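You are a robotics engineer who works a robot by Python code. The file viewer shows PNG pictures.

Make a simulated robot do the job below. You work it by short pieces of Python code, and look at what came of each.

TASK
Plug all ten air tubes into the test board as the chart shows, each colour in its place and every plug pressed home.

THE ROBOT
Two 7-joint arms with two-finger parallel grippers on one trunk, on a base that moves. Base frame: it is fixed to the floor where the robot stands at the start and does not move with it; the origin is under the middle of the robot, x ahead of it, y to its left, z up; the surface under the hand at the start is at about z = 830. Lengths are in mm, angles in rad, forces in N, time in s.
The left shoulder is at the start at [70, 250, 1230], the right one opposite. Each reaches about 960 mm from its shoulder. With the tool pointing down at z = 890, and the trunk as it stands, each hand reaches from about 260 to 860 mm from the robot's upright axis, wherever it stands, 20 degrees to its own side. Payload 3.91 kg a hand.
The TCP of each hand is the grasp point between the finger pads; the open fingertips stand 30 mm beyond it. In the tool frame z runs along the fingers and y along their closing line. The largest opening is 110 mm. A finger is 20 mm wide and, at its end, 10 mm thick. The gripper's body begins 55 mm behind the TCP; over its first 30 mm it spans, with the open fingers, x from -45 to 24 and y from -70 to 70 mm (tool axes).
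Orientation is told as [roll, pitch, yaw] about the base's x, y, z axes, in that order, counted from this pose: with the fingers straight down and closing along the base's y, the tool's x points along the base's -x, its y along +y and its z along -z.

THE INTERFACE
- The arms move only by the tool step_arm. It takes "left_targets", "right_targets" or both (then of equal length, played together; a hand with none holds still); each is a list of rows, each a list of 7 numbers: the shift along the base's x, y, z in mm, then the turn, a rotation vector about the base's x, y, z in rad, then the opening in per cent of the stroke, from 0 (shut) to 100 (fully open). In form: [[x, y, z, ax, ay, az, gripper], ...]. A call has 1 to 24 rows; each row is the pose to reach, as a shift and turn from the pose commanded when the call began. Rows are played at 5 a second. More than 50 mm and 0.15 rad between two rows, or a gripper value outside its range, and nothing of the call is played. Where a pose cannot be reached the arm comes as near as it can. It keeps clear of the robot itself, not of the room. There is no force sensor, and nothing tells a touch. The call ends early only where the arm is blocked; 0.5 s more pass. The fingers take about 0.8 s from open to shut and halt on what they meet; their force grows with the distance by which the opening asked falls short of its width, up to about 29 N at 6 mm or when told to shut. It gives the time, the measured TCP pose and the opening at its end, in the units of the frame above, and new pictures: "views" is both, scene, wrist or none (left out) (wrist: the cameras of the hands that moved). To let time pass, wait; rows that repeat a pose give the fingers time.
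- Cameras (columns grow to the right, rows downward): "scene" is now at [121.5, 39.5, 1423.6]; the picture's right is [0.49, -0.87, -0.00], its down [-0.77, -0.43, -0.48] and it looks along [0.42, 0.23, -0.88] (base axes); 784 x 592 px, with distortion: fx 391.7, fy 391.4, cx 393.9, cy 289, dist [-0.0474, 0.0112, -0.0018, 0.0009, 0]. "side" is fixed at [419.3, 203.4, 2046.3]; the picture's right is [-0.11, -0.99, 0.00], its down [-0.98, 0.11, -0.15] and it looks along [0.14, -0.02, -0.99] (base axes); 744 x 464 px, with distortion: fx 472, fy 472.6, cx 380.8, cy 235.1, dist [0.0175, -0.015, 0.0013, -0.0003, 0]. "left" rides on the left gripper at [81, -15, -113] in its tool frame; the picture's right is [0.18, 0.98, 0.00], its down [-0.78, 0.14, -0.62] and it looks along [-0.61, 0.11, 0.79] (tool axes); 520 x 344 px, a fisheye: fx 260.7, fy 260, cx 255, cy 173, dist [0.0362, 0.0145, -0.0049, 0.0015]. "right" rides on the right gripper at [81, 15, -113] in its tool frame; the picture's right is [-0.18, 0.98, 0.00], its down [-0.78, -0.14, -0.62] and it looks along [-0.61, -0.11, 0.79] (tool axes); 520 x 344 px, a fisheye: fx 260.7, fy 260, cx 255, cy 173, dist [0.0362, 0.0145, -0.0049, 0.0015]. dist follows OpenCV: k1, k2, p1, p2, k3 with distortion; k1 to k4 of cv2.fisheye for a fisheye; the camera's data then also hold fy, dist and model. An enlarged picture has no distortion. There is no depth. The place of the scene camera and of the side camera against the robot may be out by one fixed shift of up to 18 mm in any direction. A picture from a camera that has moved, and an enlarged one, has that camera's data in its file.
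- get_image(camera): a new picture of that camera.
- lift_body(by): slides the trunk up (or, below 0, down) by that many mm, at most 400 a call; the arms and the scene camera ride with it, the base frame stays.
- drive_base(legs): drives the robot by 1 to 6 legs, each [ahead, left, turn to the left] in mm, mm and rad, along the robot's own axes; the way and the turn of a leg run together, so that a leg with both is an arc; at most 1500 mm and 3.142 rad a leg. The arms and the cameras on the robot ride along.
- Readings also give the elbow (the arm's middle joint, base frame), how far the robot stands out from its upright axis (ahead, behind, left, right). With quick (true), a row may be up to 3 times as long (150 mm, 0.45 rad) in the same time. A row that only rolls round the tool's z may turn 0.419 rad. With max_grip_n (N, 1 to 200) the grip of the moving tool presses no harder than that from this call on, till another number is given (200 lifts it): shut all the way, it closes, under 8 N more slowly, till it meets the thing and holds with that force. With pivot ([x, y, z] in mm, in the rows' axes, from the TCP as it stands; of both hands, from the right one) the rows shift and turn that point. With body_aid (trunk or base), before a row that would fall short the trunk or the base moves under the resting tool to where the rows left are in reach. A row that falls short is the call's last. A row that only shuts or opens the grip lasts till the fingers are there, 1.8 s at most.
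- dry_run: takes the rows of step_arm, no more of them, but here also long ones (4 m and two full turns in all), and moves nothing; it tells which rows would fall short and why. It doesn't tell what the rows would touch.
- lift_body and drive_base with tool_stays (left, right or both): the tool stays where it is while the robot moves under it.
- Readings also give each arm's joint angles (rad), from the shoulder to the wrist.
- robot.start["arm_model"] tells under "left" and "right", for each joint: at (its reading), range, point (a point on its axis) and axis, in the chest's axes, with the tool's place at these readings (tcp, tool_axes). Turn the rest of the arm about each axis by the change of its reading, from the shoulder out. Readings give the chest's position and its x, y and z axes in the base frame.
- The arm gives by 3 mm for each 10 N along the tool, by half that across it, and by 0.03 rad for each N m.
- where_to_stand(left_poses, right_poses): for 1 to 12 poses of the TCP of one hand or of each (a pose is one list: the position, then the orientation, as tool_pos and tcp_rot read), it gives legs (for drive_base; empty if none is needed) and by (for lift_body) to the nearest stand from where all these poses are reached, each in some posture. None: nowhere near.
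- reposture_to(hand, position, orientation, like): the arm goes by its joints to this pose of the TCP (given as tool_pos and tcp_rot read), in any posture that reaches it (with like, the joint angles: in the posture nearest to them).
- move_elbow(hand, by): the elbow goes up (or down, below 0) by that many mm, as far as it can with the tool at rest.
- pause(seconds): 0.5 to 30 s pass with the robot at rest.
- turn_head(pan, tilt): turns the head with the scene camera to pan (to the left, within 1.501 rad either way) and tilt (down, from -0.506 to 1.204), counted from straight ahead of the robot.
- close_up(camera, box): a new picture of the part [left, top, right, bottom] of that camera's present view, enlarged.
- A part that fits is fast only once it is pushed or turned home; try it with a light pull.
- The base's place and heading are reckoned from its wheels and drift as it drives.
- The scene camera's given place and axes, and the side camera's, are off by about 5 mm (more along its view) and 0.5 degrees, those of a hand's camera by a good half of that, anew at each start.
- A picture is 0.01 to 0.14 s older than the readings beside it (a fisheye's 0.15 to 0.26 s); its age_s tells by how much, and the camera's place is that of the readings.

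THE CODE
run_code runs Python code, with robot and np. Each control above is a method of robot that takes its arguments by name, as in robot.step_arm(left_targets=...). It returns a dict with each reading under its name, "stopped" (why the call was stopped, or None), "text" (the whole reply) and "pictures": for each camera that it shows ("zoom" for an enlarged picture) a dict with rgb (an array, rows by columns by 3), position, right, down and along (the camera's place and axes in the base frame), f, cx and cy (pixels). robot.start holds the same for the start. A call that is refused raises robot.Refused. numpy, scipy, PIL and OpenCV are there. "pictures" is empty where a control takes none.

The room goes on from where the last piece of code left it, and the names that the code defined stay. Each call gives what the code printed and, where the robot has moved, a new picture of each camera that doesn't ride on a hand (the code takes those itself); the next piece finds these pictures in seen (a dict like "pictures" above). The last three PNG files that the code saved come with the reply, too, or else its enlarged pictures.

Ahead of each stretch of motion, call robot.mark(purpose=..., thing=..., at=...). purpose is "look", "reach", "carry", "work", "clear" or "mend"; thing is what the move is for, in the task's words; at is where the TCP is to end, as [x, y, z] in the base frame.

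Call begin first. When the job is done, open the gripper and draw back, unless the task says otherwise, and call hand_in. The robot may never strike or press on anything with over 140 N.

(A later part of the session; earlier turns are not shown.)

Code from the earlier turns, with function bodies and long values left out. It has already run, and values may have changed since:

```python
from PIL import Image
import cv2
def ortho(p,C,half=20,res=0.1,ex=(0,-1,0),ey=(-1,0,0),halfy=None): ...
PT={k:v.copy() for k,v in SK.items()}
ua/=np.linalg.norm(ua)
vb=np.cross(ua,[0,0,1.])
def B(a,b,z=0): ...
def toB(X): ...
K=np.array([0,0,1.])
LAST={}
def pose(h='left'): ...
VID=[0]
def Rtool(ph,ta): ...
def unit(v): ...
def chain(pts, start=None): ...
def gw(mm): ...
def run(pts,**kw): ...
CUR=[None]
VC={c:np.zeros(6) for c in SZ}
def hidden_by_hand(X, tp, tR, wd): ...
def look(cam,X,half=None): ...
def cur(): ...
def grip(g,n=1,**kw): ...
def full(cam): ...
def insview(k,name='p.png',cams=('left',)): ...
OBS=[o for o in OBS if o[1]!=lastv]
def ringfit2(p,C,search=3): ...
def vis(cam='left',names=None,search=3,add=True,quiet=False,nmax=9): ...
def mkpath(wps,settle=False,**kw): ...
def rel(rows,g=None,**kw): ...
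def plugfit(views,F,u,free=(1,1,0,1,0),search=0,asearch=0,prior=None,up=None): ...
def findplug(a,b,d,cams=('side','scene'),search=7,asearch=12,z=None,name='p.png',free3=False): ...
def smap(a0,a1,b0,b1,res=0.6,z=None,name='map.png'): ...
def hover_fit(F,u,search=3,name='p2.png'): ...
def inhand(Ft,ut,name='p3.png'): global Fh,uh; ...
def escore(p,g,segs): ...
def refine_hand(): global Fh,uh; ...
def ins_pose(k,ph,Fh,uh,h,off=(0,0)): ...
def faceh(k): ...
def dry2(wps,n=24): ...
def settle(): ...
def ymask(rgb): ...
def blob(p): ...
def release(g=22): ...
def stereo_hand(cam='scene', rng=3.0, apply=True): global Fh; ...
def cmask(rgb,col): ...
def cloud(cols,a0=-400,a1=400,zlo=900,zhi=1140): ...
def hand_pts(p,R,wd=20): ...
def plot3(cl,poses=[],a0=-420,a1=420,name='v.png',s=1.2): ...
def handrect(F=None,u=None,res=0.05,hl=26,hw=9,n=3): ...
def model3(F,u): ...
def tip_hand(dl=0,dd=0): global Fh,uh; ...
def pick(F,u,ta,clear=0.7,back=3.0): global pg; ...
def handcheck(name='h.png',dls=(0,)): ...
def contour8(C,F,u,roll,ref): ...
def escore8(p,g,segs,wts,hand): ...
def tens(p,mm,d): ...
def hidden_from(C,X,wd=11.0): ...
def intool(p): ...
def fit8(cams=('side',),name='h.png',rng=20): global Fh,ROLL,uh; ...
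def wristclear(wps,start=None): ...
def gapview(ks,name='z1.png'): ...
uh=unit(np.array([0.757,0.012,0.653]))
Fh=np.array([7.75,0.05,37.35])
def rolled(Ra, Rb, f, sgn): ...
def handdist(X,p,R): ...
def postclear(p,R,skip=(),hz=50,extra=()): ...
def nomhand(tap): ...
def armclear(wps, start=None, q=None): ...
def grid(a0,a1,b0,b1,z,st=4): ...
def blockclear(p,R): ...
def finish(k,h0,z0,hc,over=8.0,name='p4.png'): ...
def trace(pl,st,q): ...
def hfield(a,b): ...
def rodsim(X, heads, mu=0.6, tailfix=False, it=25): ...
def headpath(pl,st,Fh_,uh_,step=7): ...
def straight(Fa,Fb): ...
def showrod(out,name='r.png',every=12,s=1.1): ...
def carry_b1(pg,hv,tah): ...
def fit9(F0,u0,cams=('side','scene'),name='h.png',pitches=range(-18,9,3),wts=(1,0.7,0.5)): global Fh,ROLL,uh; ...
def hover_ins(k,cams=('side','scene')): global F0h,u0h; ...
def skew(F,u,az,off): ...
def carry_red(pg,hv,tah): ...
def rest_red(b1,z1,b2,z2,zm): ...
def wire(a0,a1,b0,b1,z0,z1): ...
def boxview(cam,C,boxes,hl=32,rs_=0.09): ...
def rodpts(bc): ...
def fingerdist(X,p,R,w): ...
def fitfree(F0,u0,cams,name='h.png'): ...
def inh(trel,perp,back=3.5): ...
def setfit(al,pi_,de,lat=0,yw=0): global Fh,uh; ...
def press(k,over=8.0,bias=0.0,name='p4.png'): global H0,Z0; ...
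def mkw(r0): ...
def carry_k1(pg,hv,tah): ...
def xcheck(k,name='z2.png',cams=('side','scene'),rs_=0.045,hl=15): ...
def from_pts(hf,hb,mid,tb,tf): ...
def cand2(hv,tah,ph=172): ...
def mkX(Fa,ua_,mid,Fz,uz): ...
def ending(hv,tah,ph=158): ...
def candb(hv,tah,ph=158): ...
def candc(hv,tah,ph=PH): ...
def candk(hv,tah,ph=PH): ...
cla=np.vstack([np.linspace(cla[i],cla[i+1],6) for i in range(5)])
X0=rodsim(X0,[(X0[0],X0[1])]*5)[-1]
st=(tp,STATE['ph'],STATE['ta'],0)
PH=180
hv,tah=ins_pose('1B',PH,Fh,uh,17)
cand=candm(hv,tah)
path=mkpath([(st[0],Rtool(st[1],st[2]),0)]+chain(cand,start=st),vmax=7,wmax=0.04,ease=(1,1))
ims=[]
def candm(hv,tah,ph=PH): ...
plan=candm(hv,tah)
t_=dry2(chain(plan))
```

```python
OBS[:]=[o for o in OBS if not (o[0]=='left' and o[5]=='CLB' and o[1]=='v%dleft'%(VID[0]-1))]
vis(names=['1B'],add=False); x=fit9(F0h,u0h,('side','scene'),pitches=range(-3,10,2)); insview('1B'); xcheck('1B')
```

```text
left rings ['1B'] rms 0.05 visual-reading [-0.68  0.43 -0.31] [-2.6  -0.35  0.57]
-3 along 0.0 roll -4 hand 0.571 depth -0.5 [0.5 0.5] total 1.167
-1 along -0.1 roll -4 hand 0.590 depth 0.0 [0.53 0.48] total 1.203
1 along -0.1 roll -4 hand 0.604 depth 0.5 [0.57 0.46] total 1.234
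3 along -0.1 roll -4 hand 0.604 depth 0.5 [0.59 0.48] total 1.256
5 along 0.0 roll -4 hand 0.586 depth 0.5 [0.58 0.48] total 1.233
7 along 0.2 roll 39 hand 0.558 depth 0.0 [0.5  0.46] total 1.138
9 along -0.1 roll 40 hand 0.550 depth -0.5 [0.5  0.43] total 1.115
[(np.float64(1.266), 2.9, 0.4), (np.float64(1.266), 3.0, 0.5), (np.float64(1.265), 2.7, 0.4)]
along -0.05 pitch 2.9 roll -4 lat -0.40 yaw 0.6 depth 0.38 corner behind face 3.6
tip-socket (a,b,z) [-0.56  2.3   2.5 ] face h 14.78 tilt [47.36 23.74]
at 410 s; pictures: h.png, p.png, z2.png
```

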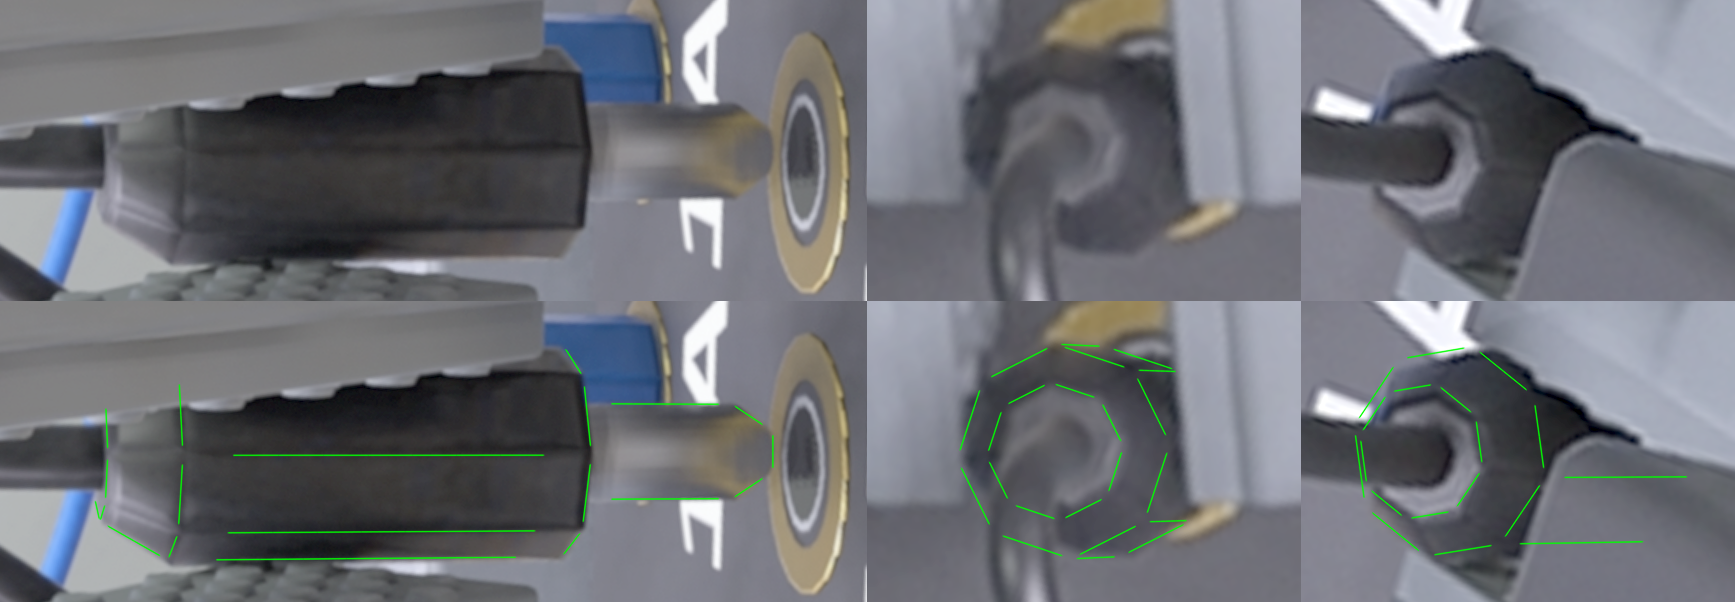

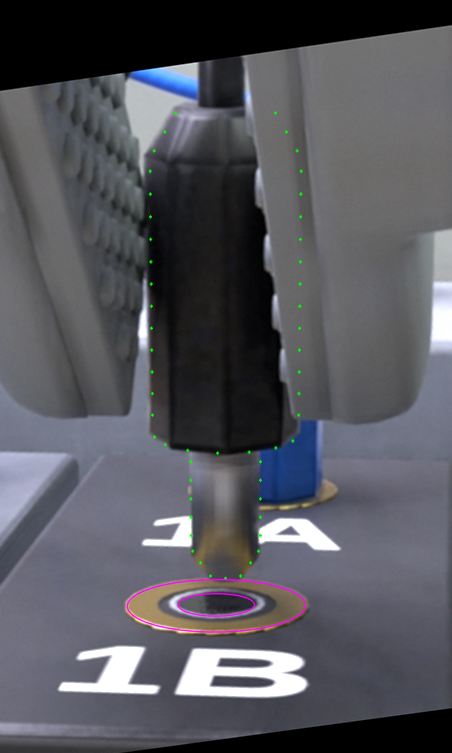

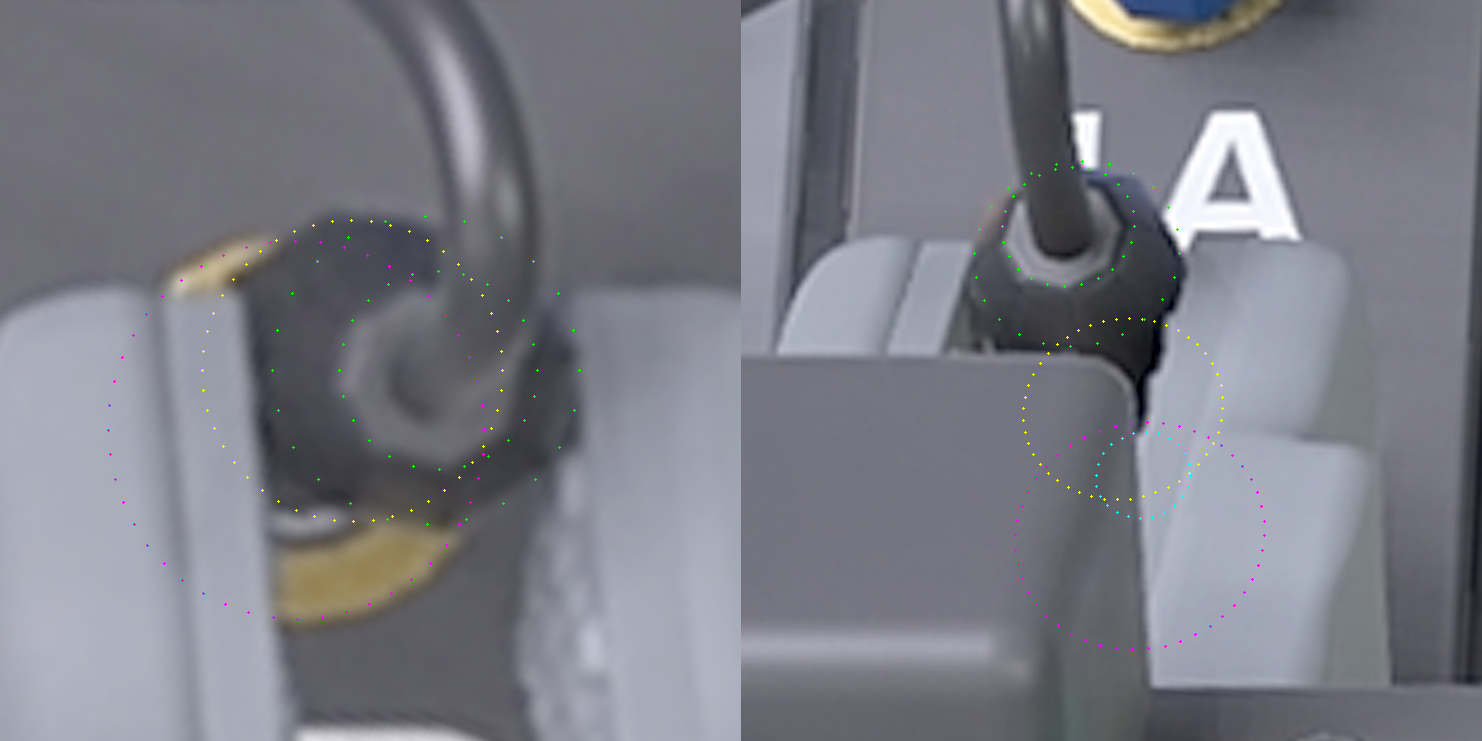

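```python
setfit(-0.05,3.1,0.45,-0.35,0.6); insview('1B')
ok=press('1B',over=8); print(ok)
gapview(['1B'])
```

```text
tip-socket (a,b,z) [-0.5   2.45  2.49] face h 14.77 tilt [50.2  24.54]
t 411.0 left [482.6, 82.0, 904.3] [0.012, -0.845, 0.261] w 11.8 q [0.988, 0.63, -2.162, 2.14, -0.096, -1.7, 2.239] elbow [431.8, 368.0, 1189.8] chest [93.8, -106.2, 1380.2]
lead-in face height 8.23
t 412.0 left [481.8, 81.6, 895.2] [0.012, -0.861, 0.262] w 11.8 q [0.965, 0.621, -2.162, 2.108, -0.122, -1.696, 2.248] elbow [428.8, 365.9, 1182.4] chest [92.0, -105.1, 1380.3]
face height by reading -0.87
t 412.9 left [482.8, 81.3, 896.6] [0.011, -0.83, 0.259] w 11.8 q [0.983, 0.628, -2.164, 2.124, -0.093, -1.679, 2.243] elbow [432.8, 368.7, 1183.6] chest [95.3, -105.1, 1379.3]
rise under pull 1.40
left rings ['CLB'] rms 0.27 visual-reading [-3.16  0.47 -1.64] [-1.48 -1.23  0.81]
tip-socket (a,b,z) [ -0.08  -1.71 -13.23] face h -0.93 tilt [-9.   14.27]
False
at 413 s; pictures: scene, side, p.png, p4.png, z1.png
```

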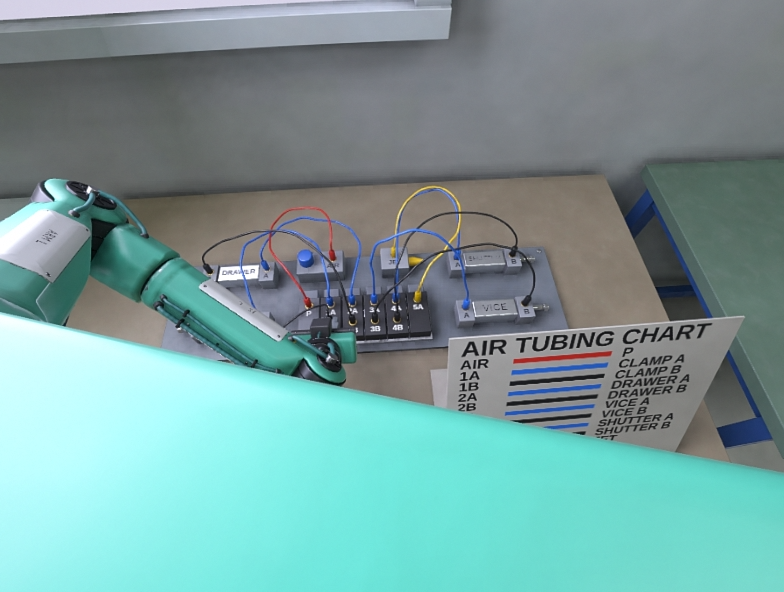

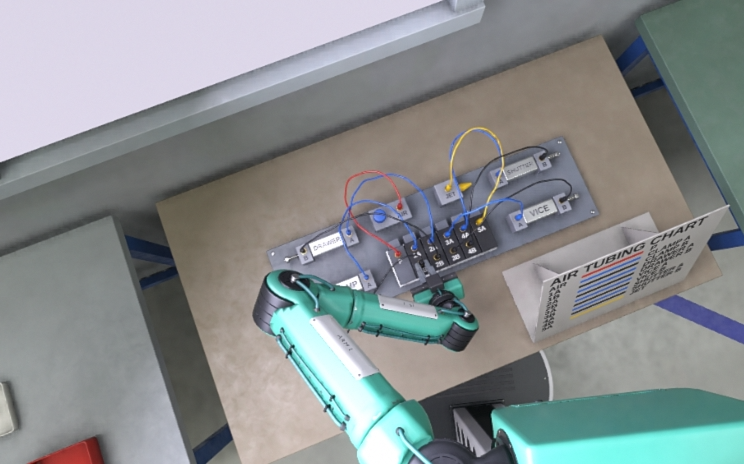

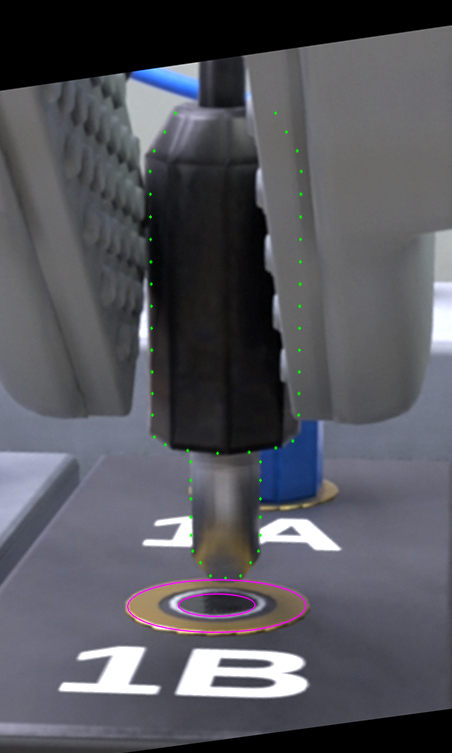

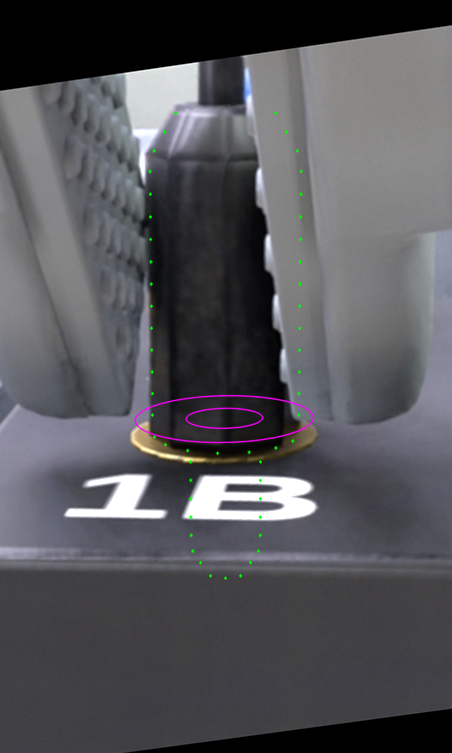

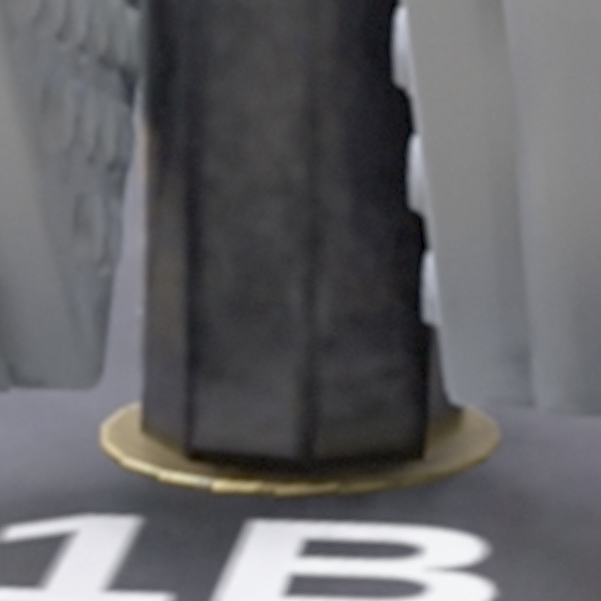

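```python
r0=release(22); settle(); CUR[0]=None; VC['left']=np.zeros(6); gapview(['1B','2B','3B'])
smap(200,520,-380,-60,0.35,name='p.png')
```

```text
t 413.8 left [481.5, 83.4, 899.5] [0.012, -0.838, 0.258] w 21.6 q [0.983, 0.628, -2.164, 2.128, -0.098, -1.688, 2.241] elbow [434.0, 369.7, 1187.5] chest [93.0, -105.2, 1379.5]
at 414 s; pictures: scene, side, z1.png, p.png
```

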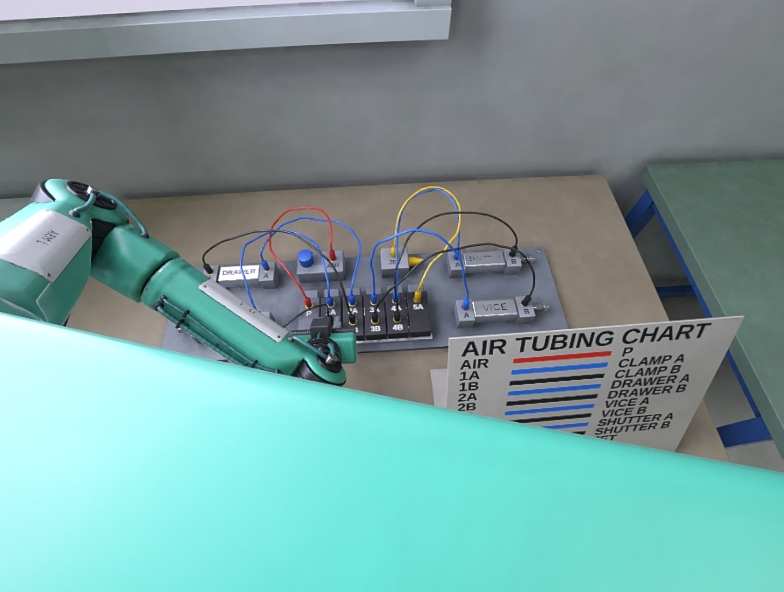

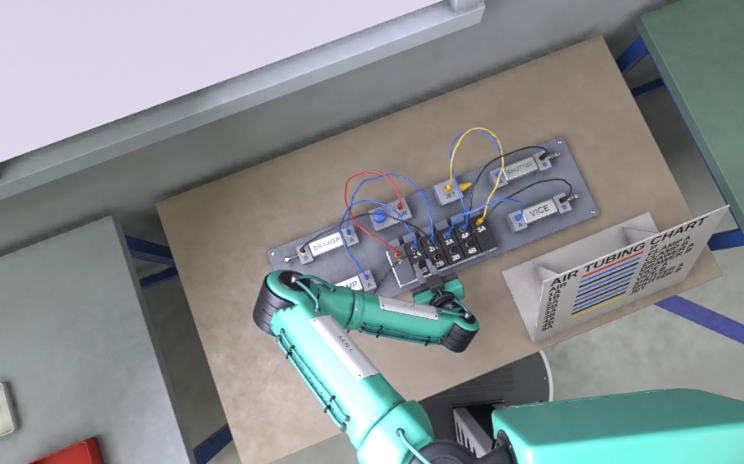

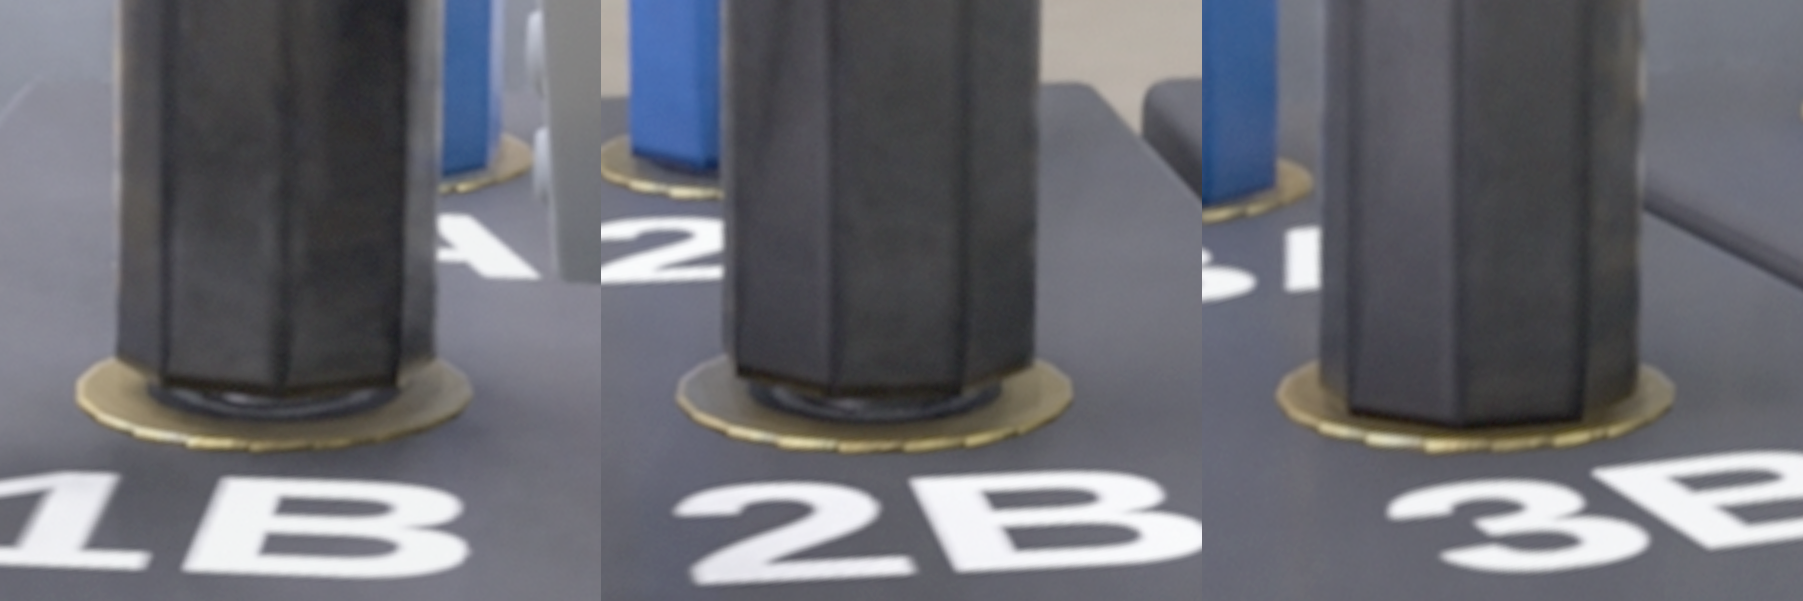

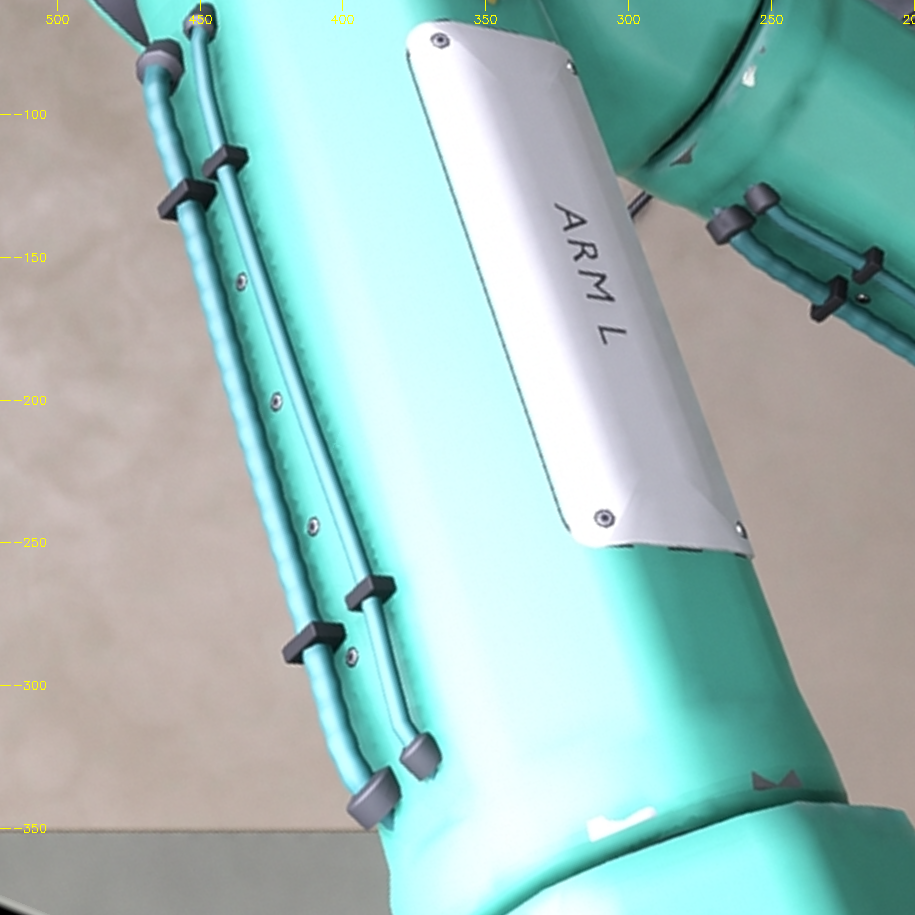

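```python
def gapsheet(ks,cam='left',name='z1.png',n=3,per=5,res=0.065):
    ims=[]
    for k in ks:
        try: pz=look(cam,PT[k]+[0,0,5],43 if cam=='left' else None)
        except Exception as e: pz=None
        if pz is None: continue
        if cam=='left':
            tp,tR=cur()
            if hidden_by_hand(PT[k][None]+[0,0,2],tp,tR,LAST['left_gripper_width']).all(): continue
        pz['rgb']=np.mean([pz['rgb']]+[look(cam,PT[k]+[0,0,5],43 if cam=='left' else None)['rgb'] for i in range(n-1)],0).astype(np.uint8)
        Cc=PT[k]+[0,0,4]; wv=unit(Cc-pz['position']); e1=unit(np.cross(wv,K)); e2=np.cross(wv,e1)
        im=ortho(pz,Cc,12,res,e1,e2,halfy=12); im=(np.clip(im/255.,0,1)**0.6*255).astype(np.uint8).copy()
        cv2.putText(im,'%s %d %ddeg'%(k,np.linalg.norm(Cc-pz['position']),np.degrees(np.arcsin(-wv[2]))),(4,18),0,0.6,(255,255,0),1); ims.append(im)
    while len(ims)%per: ims.append(np.zeros_like(ims[0]))
    Image.fromarray(np.vstack([np.hstack(ims[i:i+per]) for i in range(0,len(ims),per)])).save(name)
ALL=['P','1A','2A','3A','4A','5A','1B','2B','3B','4B','CLA','DRA','DRB','AIR','JET','VIA','VIB','SHA','SHB']
gapsheet(ALL)
Image.fromarray(robot.get_image(camera='left')['pictures']['left']['rgb'][::-1,::-1]).resize((1300,860)).save('p2.png')
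```

```text
at 414 s; pictures: z1.png, p2.png
```

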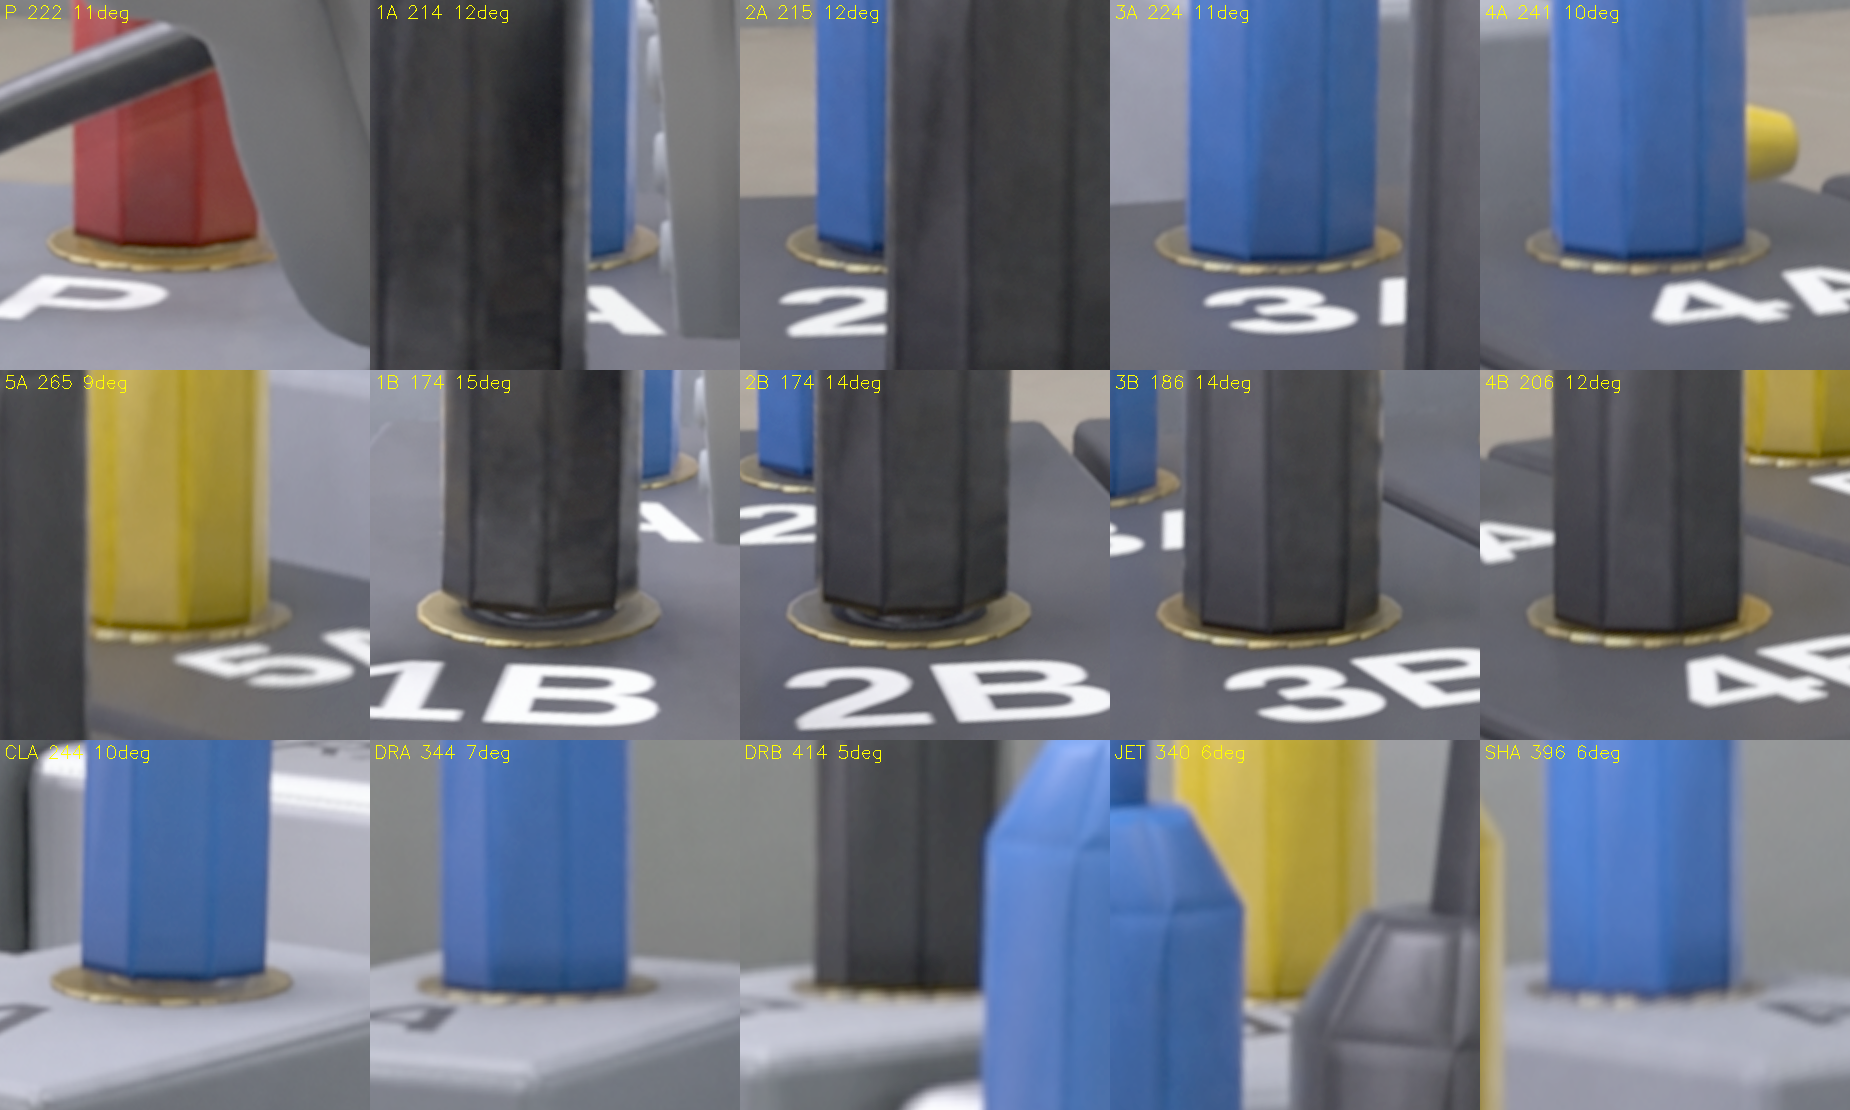

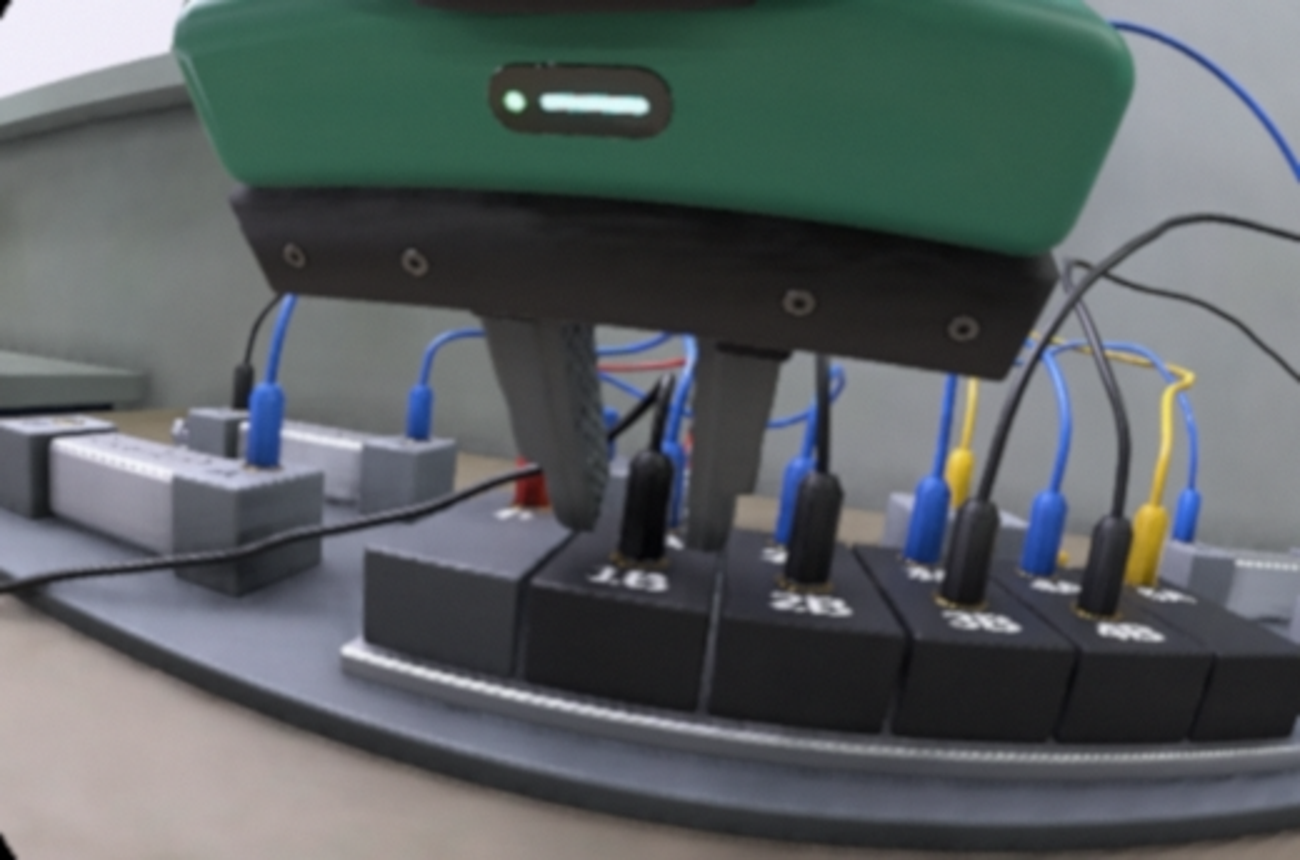

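```python
def gshot(k,n=2,res=0.04,hy=9):
    pz=look('left',PT[k]+[0,0,3],43); pz['rgb']=np.mean([pz['rgb']]+[look('left',PT[k]+[0,0,3],43)['rgb'] for i in range(n-1)],0).astype(np.uint8)
    Cc=PT[k]+[0,0,4]; wv=unit(Cc-pz['position']); e1=unit(np.cross(wv,K)); e2=np.cross(wv,e1)
    im=ortho(pz,Cc,13,res,e1,e2,halfy=hy); return (np.clip(im/255.,0,1)**0.6*255).astype(np.uint8).copy()
SH=[]
def shot(k,label):
    im=gshot(k); cv2.putText(im,label,(4,18),0,0.6,(255,255,0),1); SH.append(im)
def shots(name='z1.png',per=3,last=9):
    ims=SH[-last:]; ims=ims+[np.zeros_like(ims[0])]*((-len(ims))%per)
    Image.fromarray(np.vstack([np.hstack(ims[i:i+per]) for i in range(0,len(ims),per)])).save(name)
shot('1B','open'); shots()
CUR[0]=None; insview('1B')
tp,tR=cur(); print('socket in tool',tR.T@(PT['1B']+[0,0,1.4]-tp),'held',Fh)
```

```text
tip-socket (a,b,z) [ 0.94  0.58 -8.9 ] face h 3.40 tilt [-2.65 18.45]
socket in tool [ 8.   -0.86 40.65] held [ 6.15 -0.13 39.73]
at 414 s; pictures: z1.png, p.png
```

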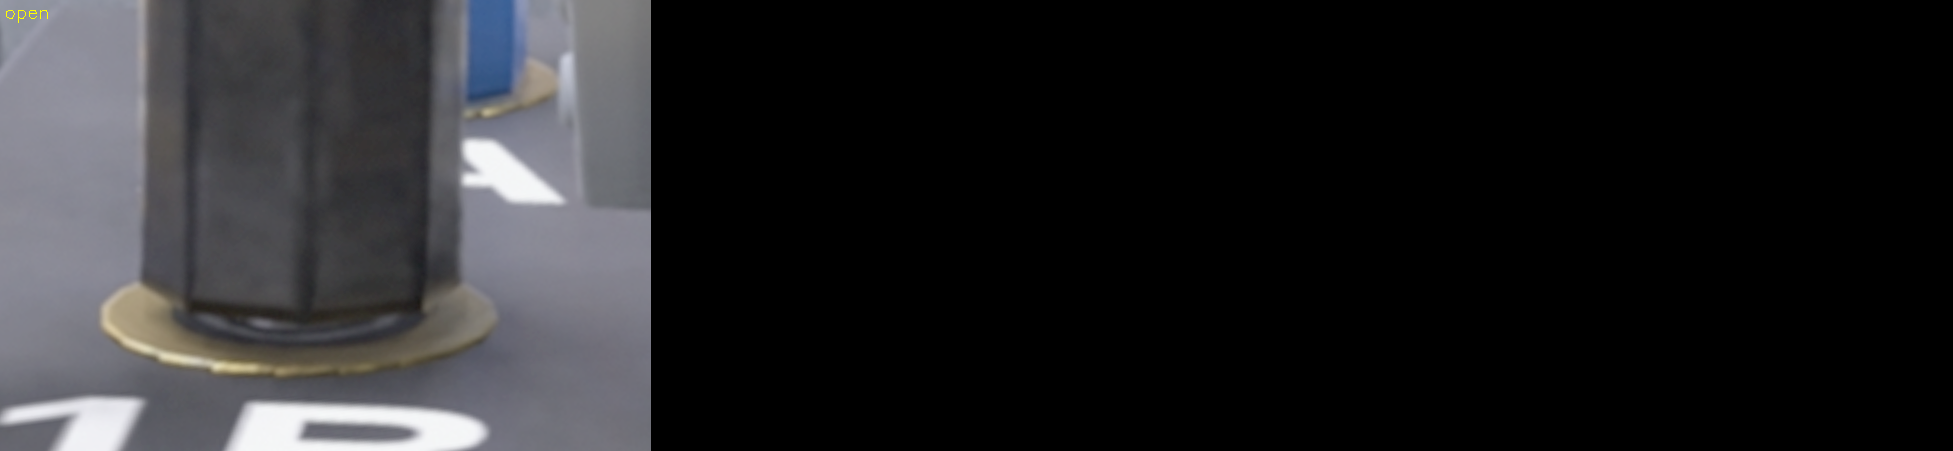

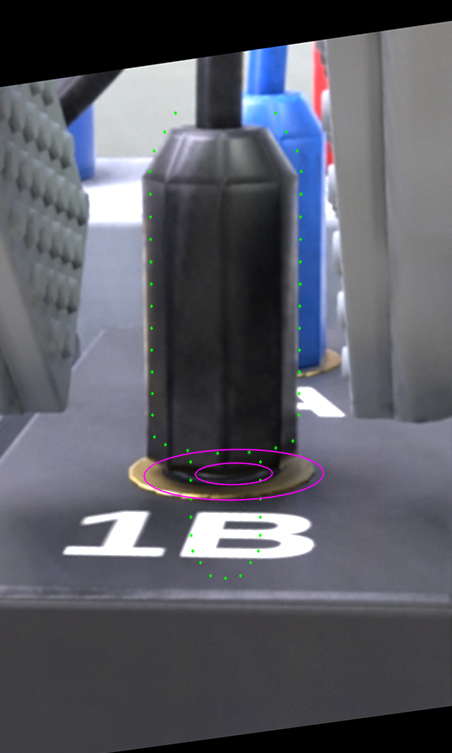

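```python
robot.mark(purpose='mend',thing='plug standing proud in 1B: light pull to see if it holds',at=list(map(float,pose()[0])))
grip(0); settle(); shot('1B','gripped')
for dz,lab in ((1.5,'+1.5'),(1.5,'+3.0'),(2.0,'+5.0')):
    rel([[0,0,dz]]); settle(); shot('1B',lab); print(lab,pose()[0])
shots()
```

```text
t 414.9 left [481.5, 82.0, 900.1] [0.0, -0.841, 0.267] w 11.4 q [0.981, 0.63, -2.166, 2.128, -0.105, -1.682, 2.246] elbow [433.2, 369.2, 1186.0] chest [92.8, -105.3, 1379.5]
t 415.8 left [481.7, 82.0, 900.2] [-0.001, -0.836, 0.267] w 11.4 q [0.983, 0.632, -2.164, 2.129, -0.101, -1.679, 2.244] elbow [432.3, 367.4, 1185.6] chest [92.9, -105.3, 1379.4]
+1.5 [481.8  82.1 900.3]
t 416.7 left [481.9, 82.1, 900.4] [-0.002, -0.831, 0.267] w 11.4 q [0.983, 0.634, -2.161, 2.131, -0.096, -1.676, 2.243] elbow [430.9, 371.9, 1188.2] chest [93.1, -105.1, 1379.4]
+3.0 [482.2  82.4 899.9]
t 417.9 left [481.8, 81.9, 902.7] [-0.002, -0.835, 0.268] w 11.4 q [0.986, 0.635, -2.159, 2.14, -0.096, -1.684, 2.239] elbow [432.5, 372.6, 1188.4] chest [92.9, -105.1, 1379.6]
+5.0 [481.8  81.9 902.9]
at 418 s; pictures: scene, side, z1.png
```

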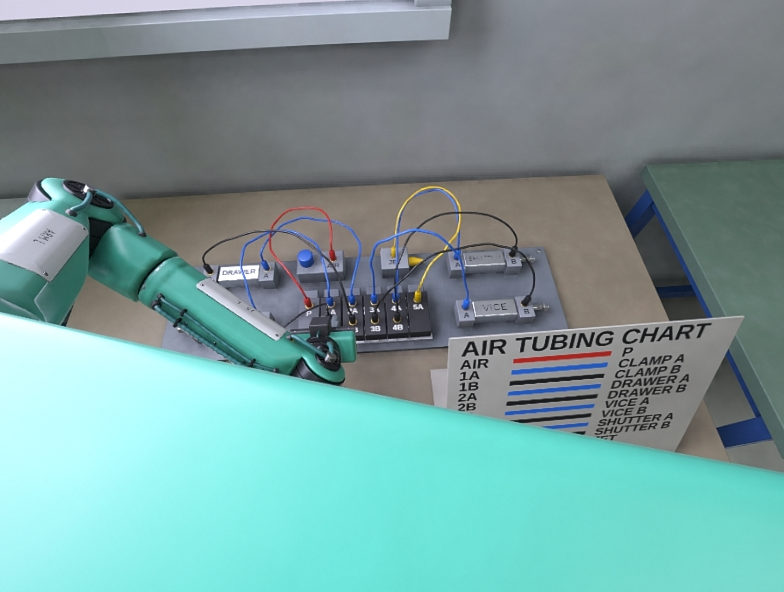

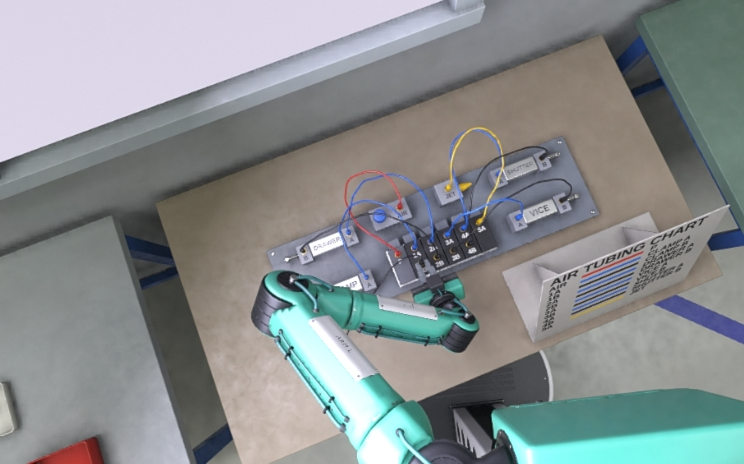

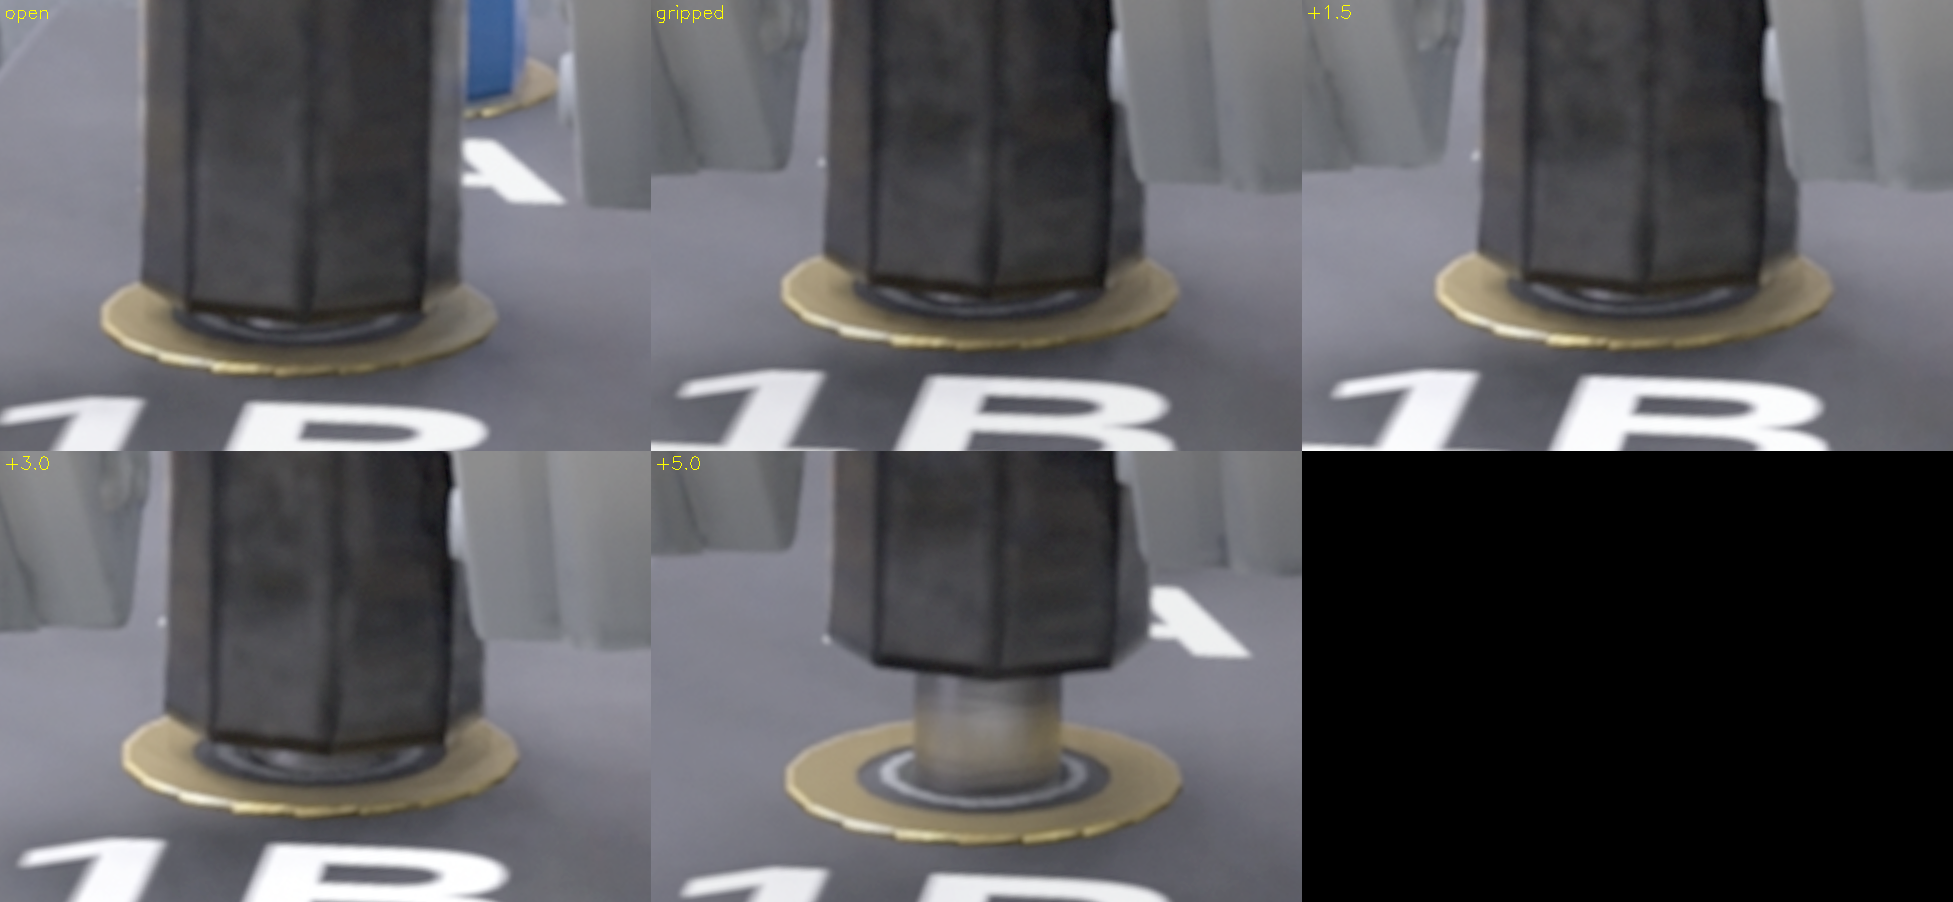

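```python
SH.clear()
robot.mark(purpose='mend',thing='lift the plug clear of 1B and press it home again',at=list(map(float,pose()[0]-[0,0,6])))
hc=6.45
rel([[0,0,x-hc] for x in (10.5,14.0,14.0,12,9.5,7.5)]); hc=7.5; z_a=pose()[0][2]; print('lead-in height',5.85+z_a-902.8)
if 5.85+z_a-902.8<10.3:
    rel([[0,0,x-hc] for x in (2,-3,-7,-10,-10.5,-10.5)]); hc=-10.5; settle(); shot('1B','pressed -10.5')
    robot.mark(purpose='work',thing='light pull on the plug in 1B',at=list(map(float,pose()[0])))
    rel([[0,0,x-hc] for x in (-5,-0.5,1.5)]); hc=1.5; settle(); shot('1B','pull +1.5')
shots(); CUR[0]=None; insview('1B')
```

```text
t 420.2 left [481.1, 82.7, 907.0] [0.0, -0.844, 0.269] w 11.4 q [0.995, 0.632, -2.166, 2.145, -0.098, -1.695, 2.244] elbow [434.1, 370.3, 1188.9] chest [94.7, -105.2, 1380.2]
lead-in height 10.050000000000068
t 421.4 left [482.3, 82.0, 893.3] [-0.002, -0.862, 0.27] w 12.0 q [0.967, 0.62, -2.168, 2.103, -0.126, -1.689, 2.255] elbow [430.9, 366.6, 1180.8] chest [91.7, -105.8, 1379.4]
t 423.0 left [481.7, 81.4, 895.6] [-0.002, -0.83, 0.267] w 11.6 q [0.976, 0.635, -2.155, 2.128, -0.101, -1.672, 2.239] elbow [432.4, 368.9, 1184.5] chest [94.4, -104.0, 1379.7]
tip-socket (a,b,z) [ -1.35   0.15 -12.41] face h -0.11 tilt [-7.92  7.3 ]
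at 423 s; pictures: scene, side, z1.png, p.png
```

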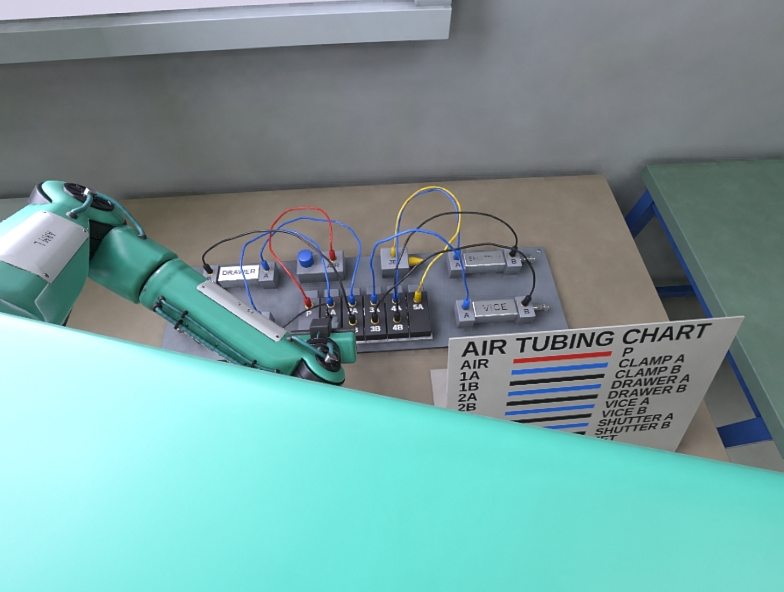

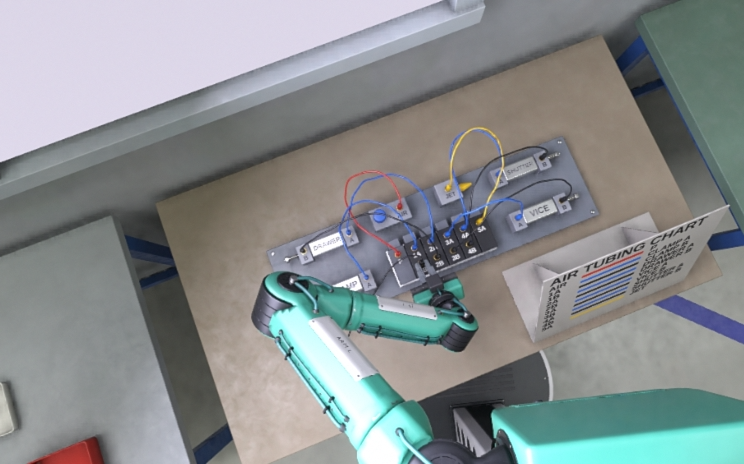

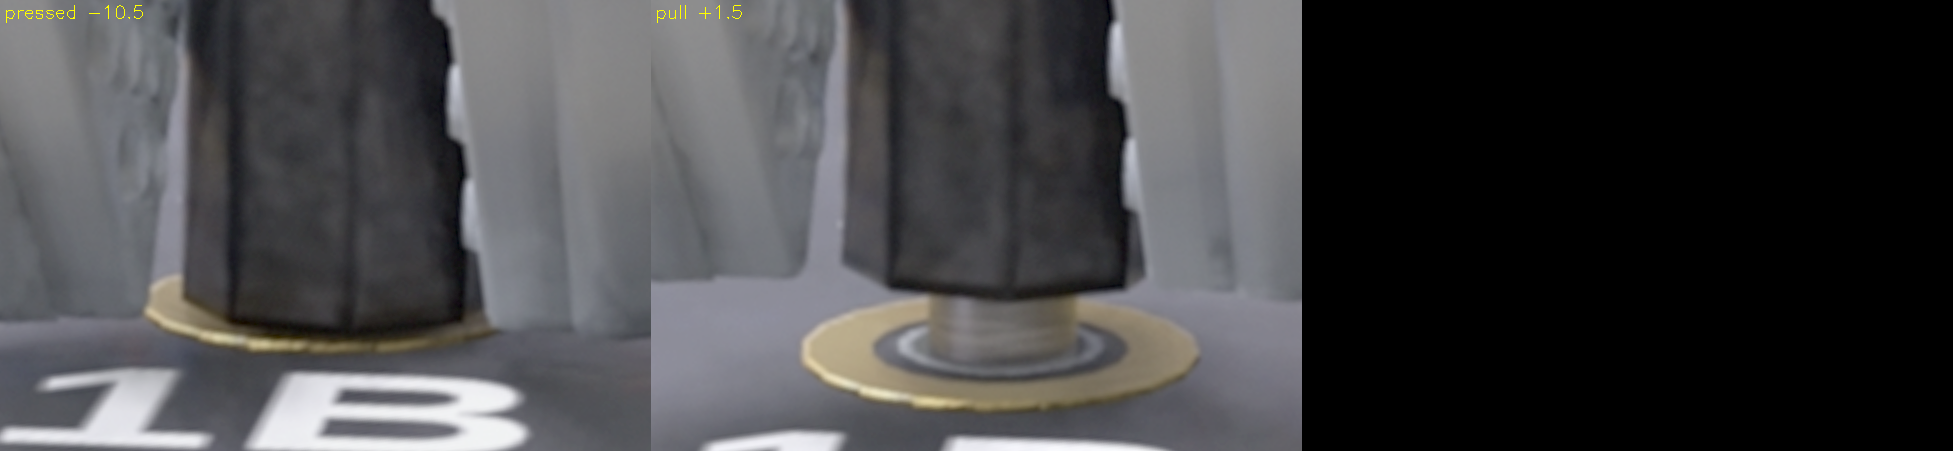

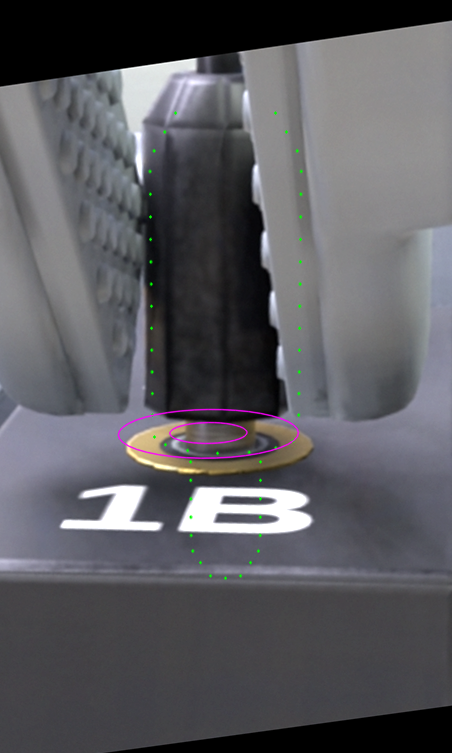

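```python
robot.mark(purpose='mend',thing='grip the plug in 1B higher',at=list(map(float,pose()[0]+[0,0,2])))
rel([[0,0,0],[0,0,0.5],[0,0,1.0]],g=gw(17)); settle(); SH.clear(); shot('1B','open'); shots(); insview('1B')
```

```text
t 424.4 left [479.7, 81.9, 898.9] [0.001, -0.84, 0.267] w 16.6 q [0.974, 0.634, -2.157, 2.129, -0.108, -1.684, 2.239] elbow [430.0, 371.4, 1183.7] chest [95.2, -105.5, 1379.3]
tip-socket (a,b,z) [-0.22 -1.12 -9.05] face h 3.25 tilt [ 1.17 11.87]
at 425 s; pictures: scene, side, z1.png, p.png
```

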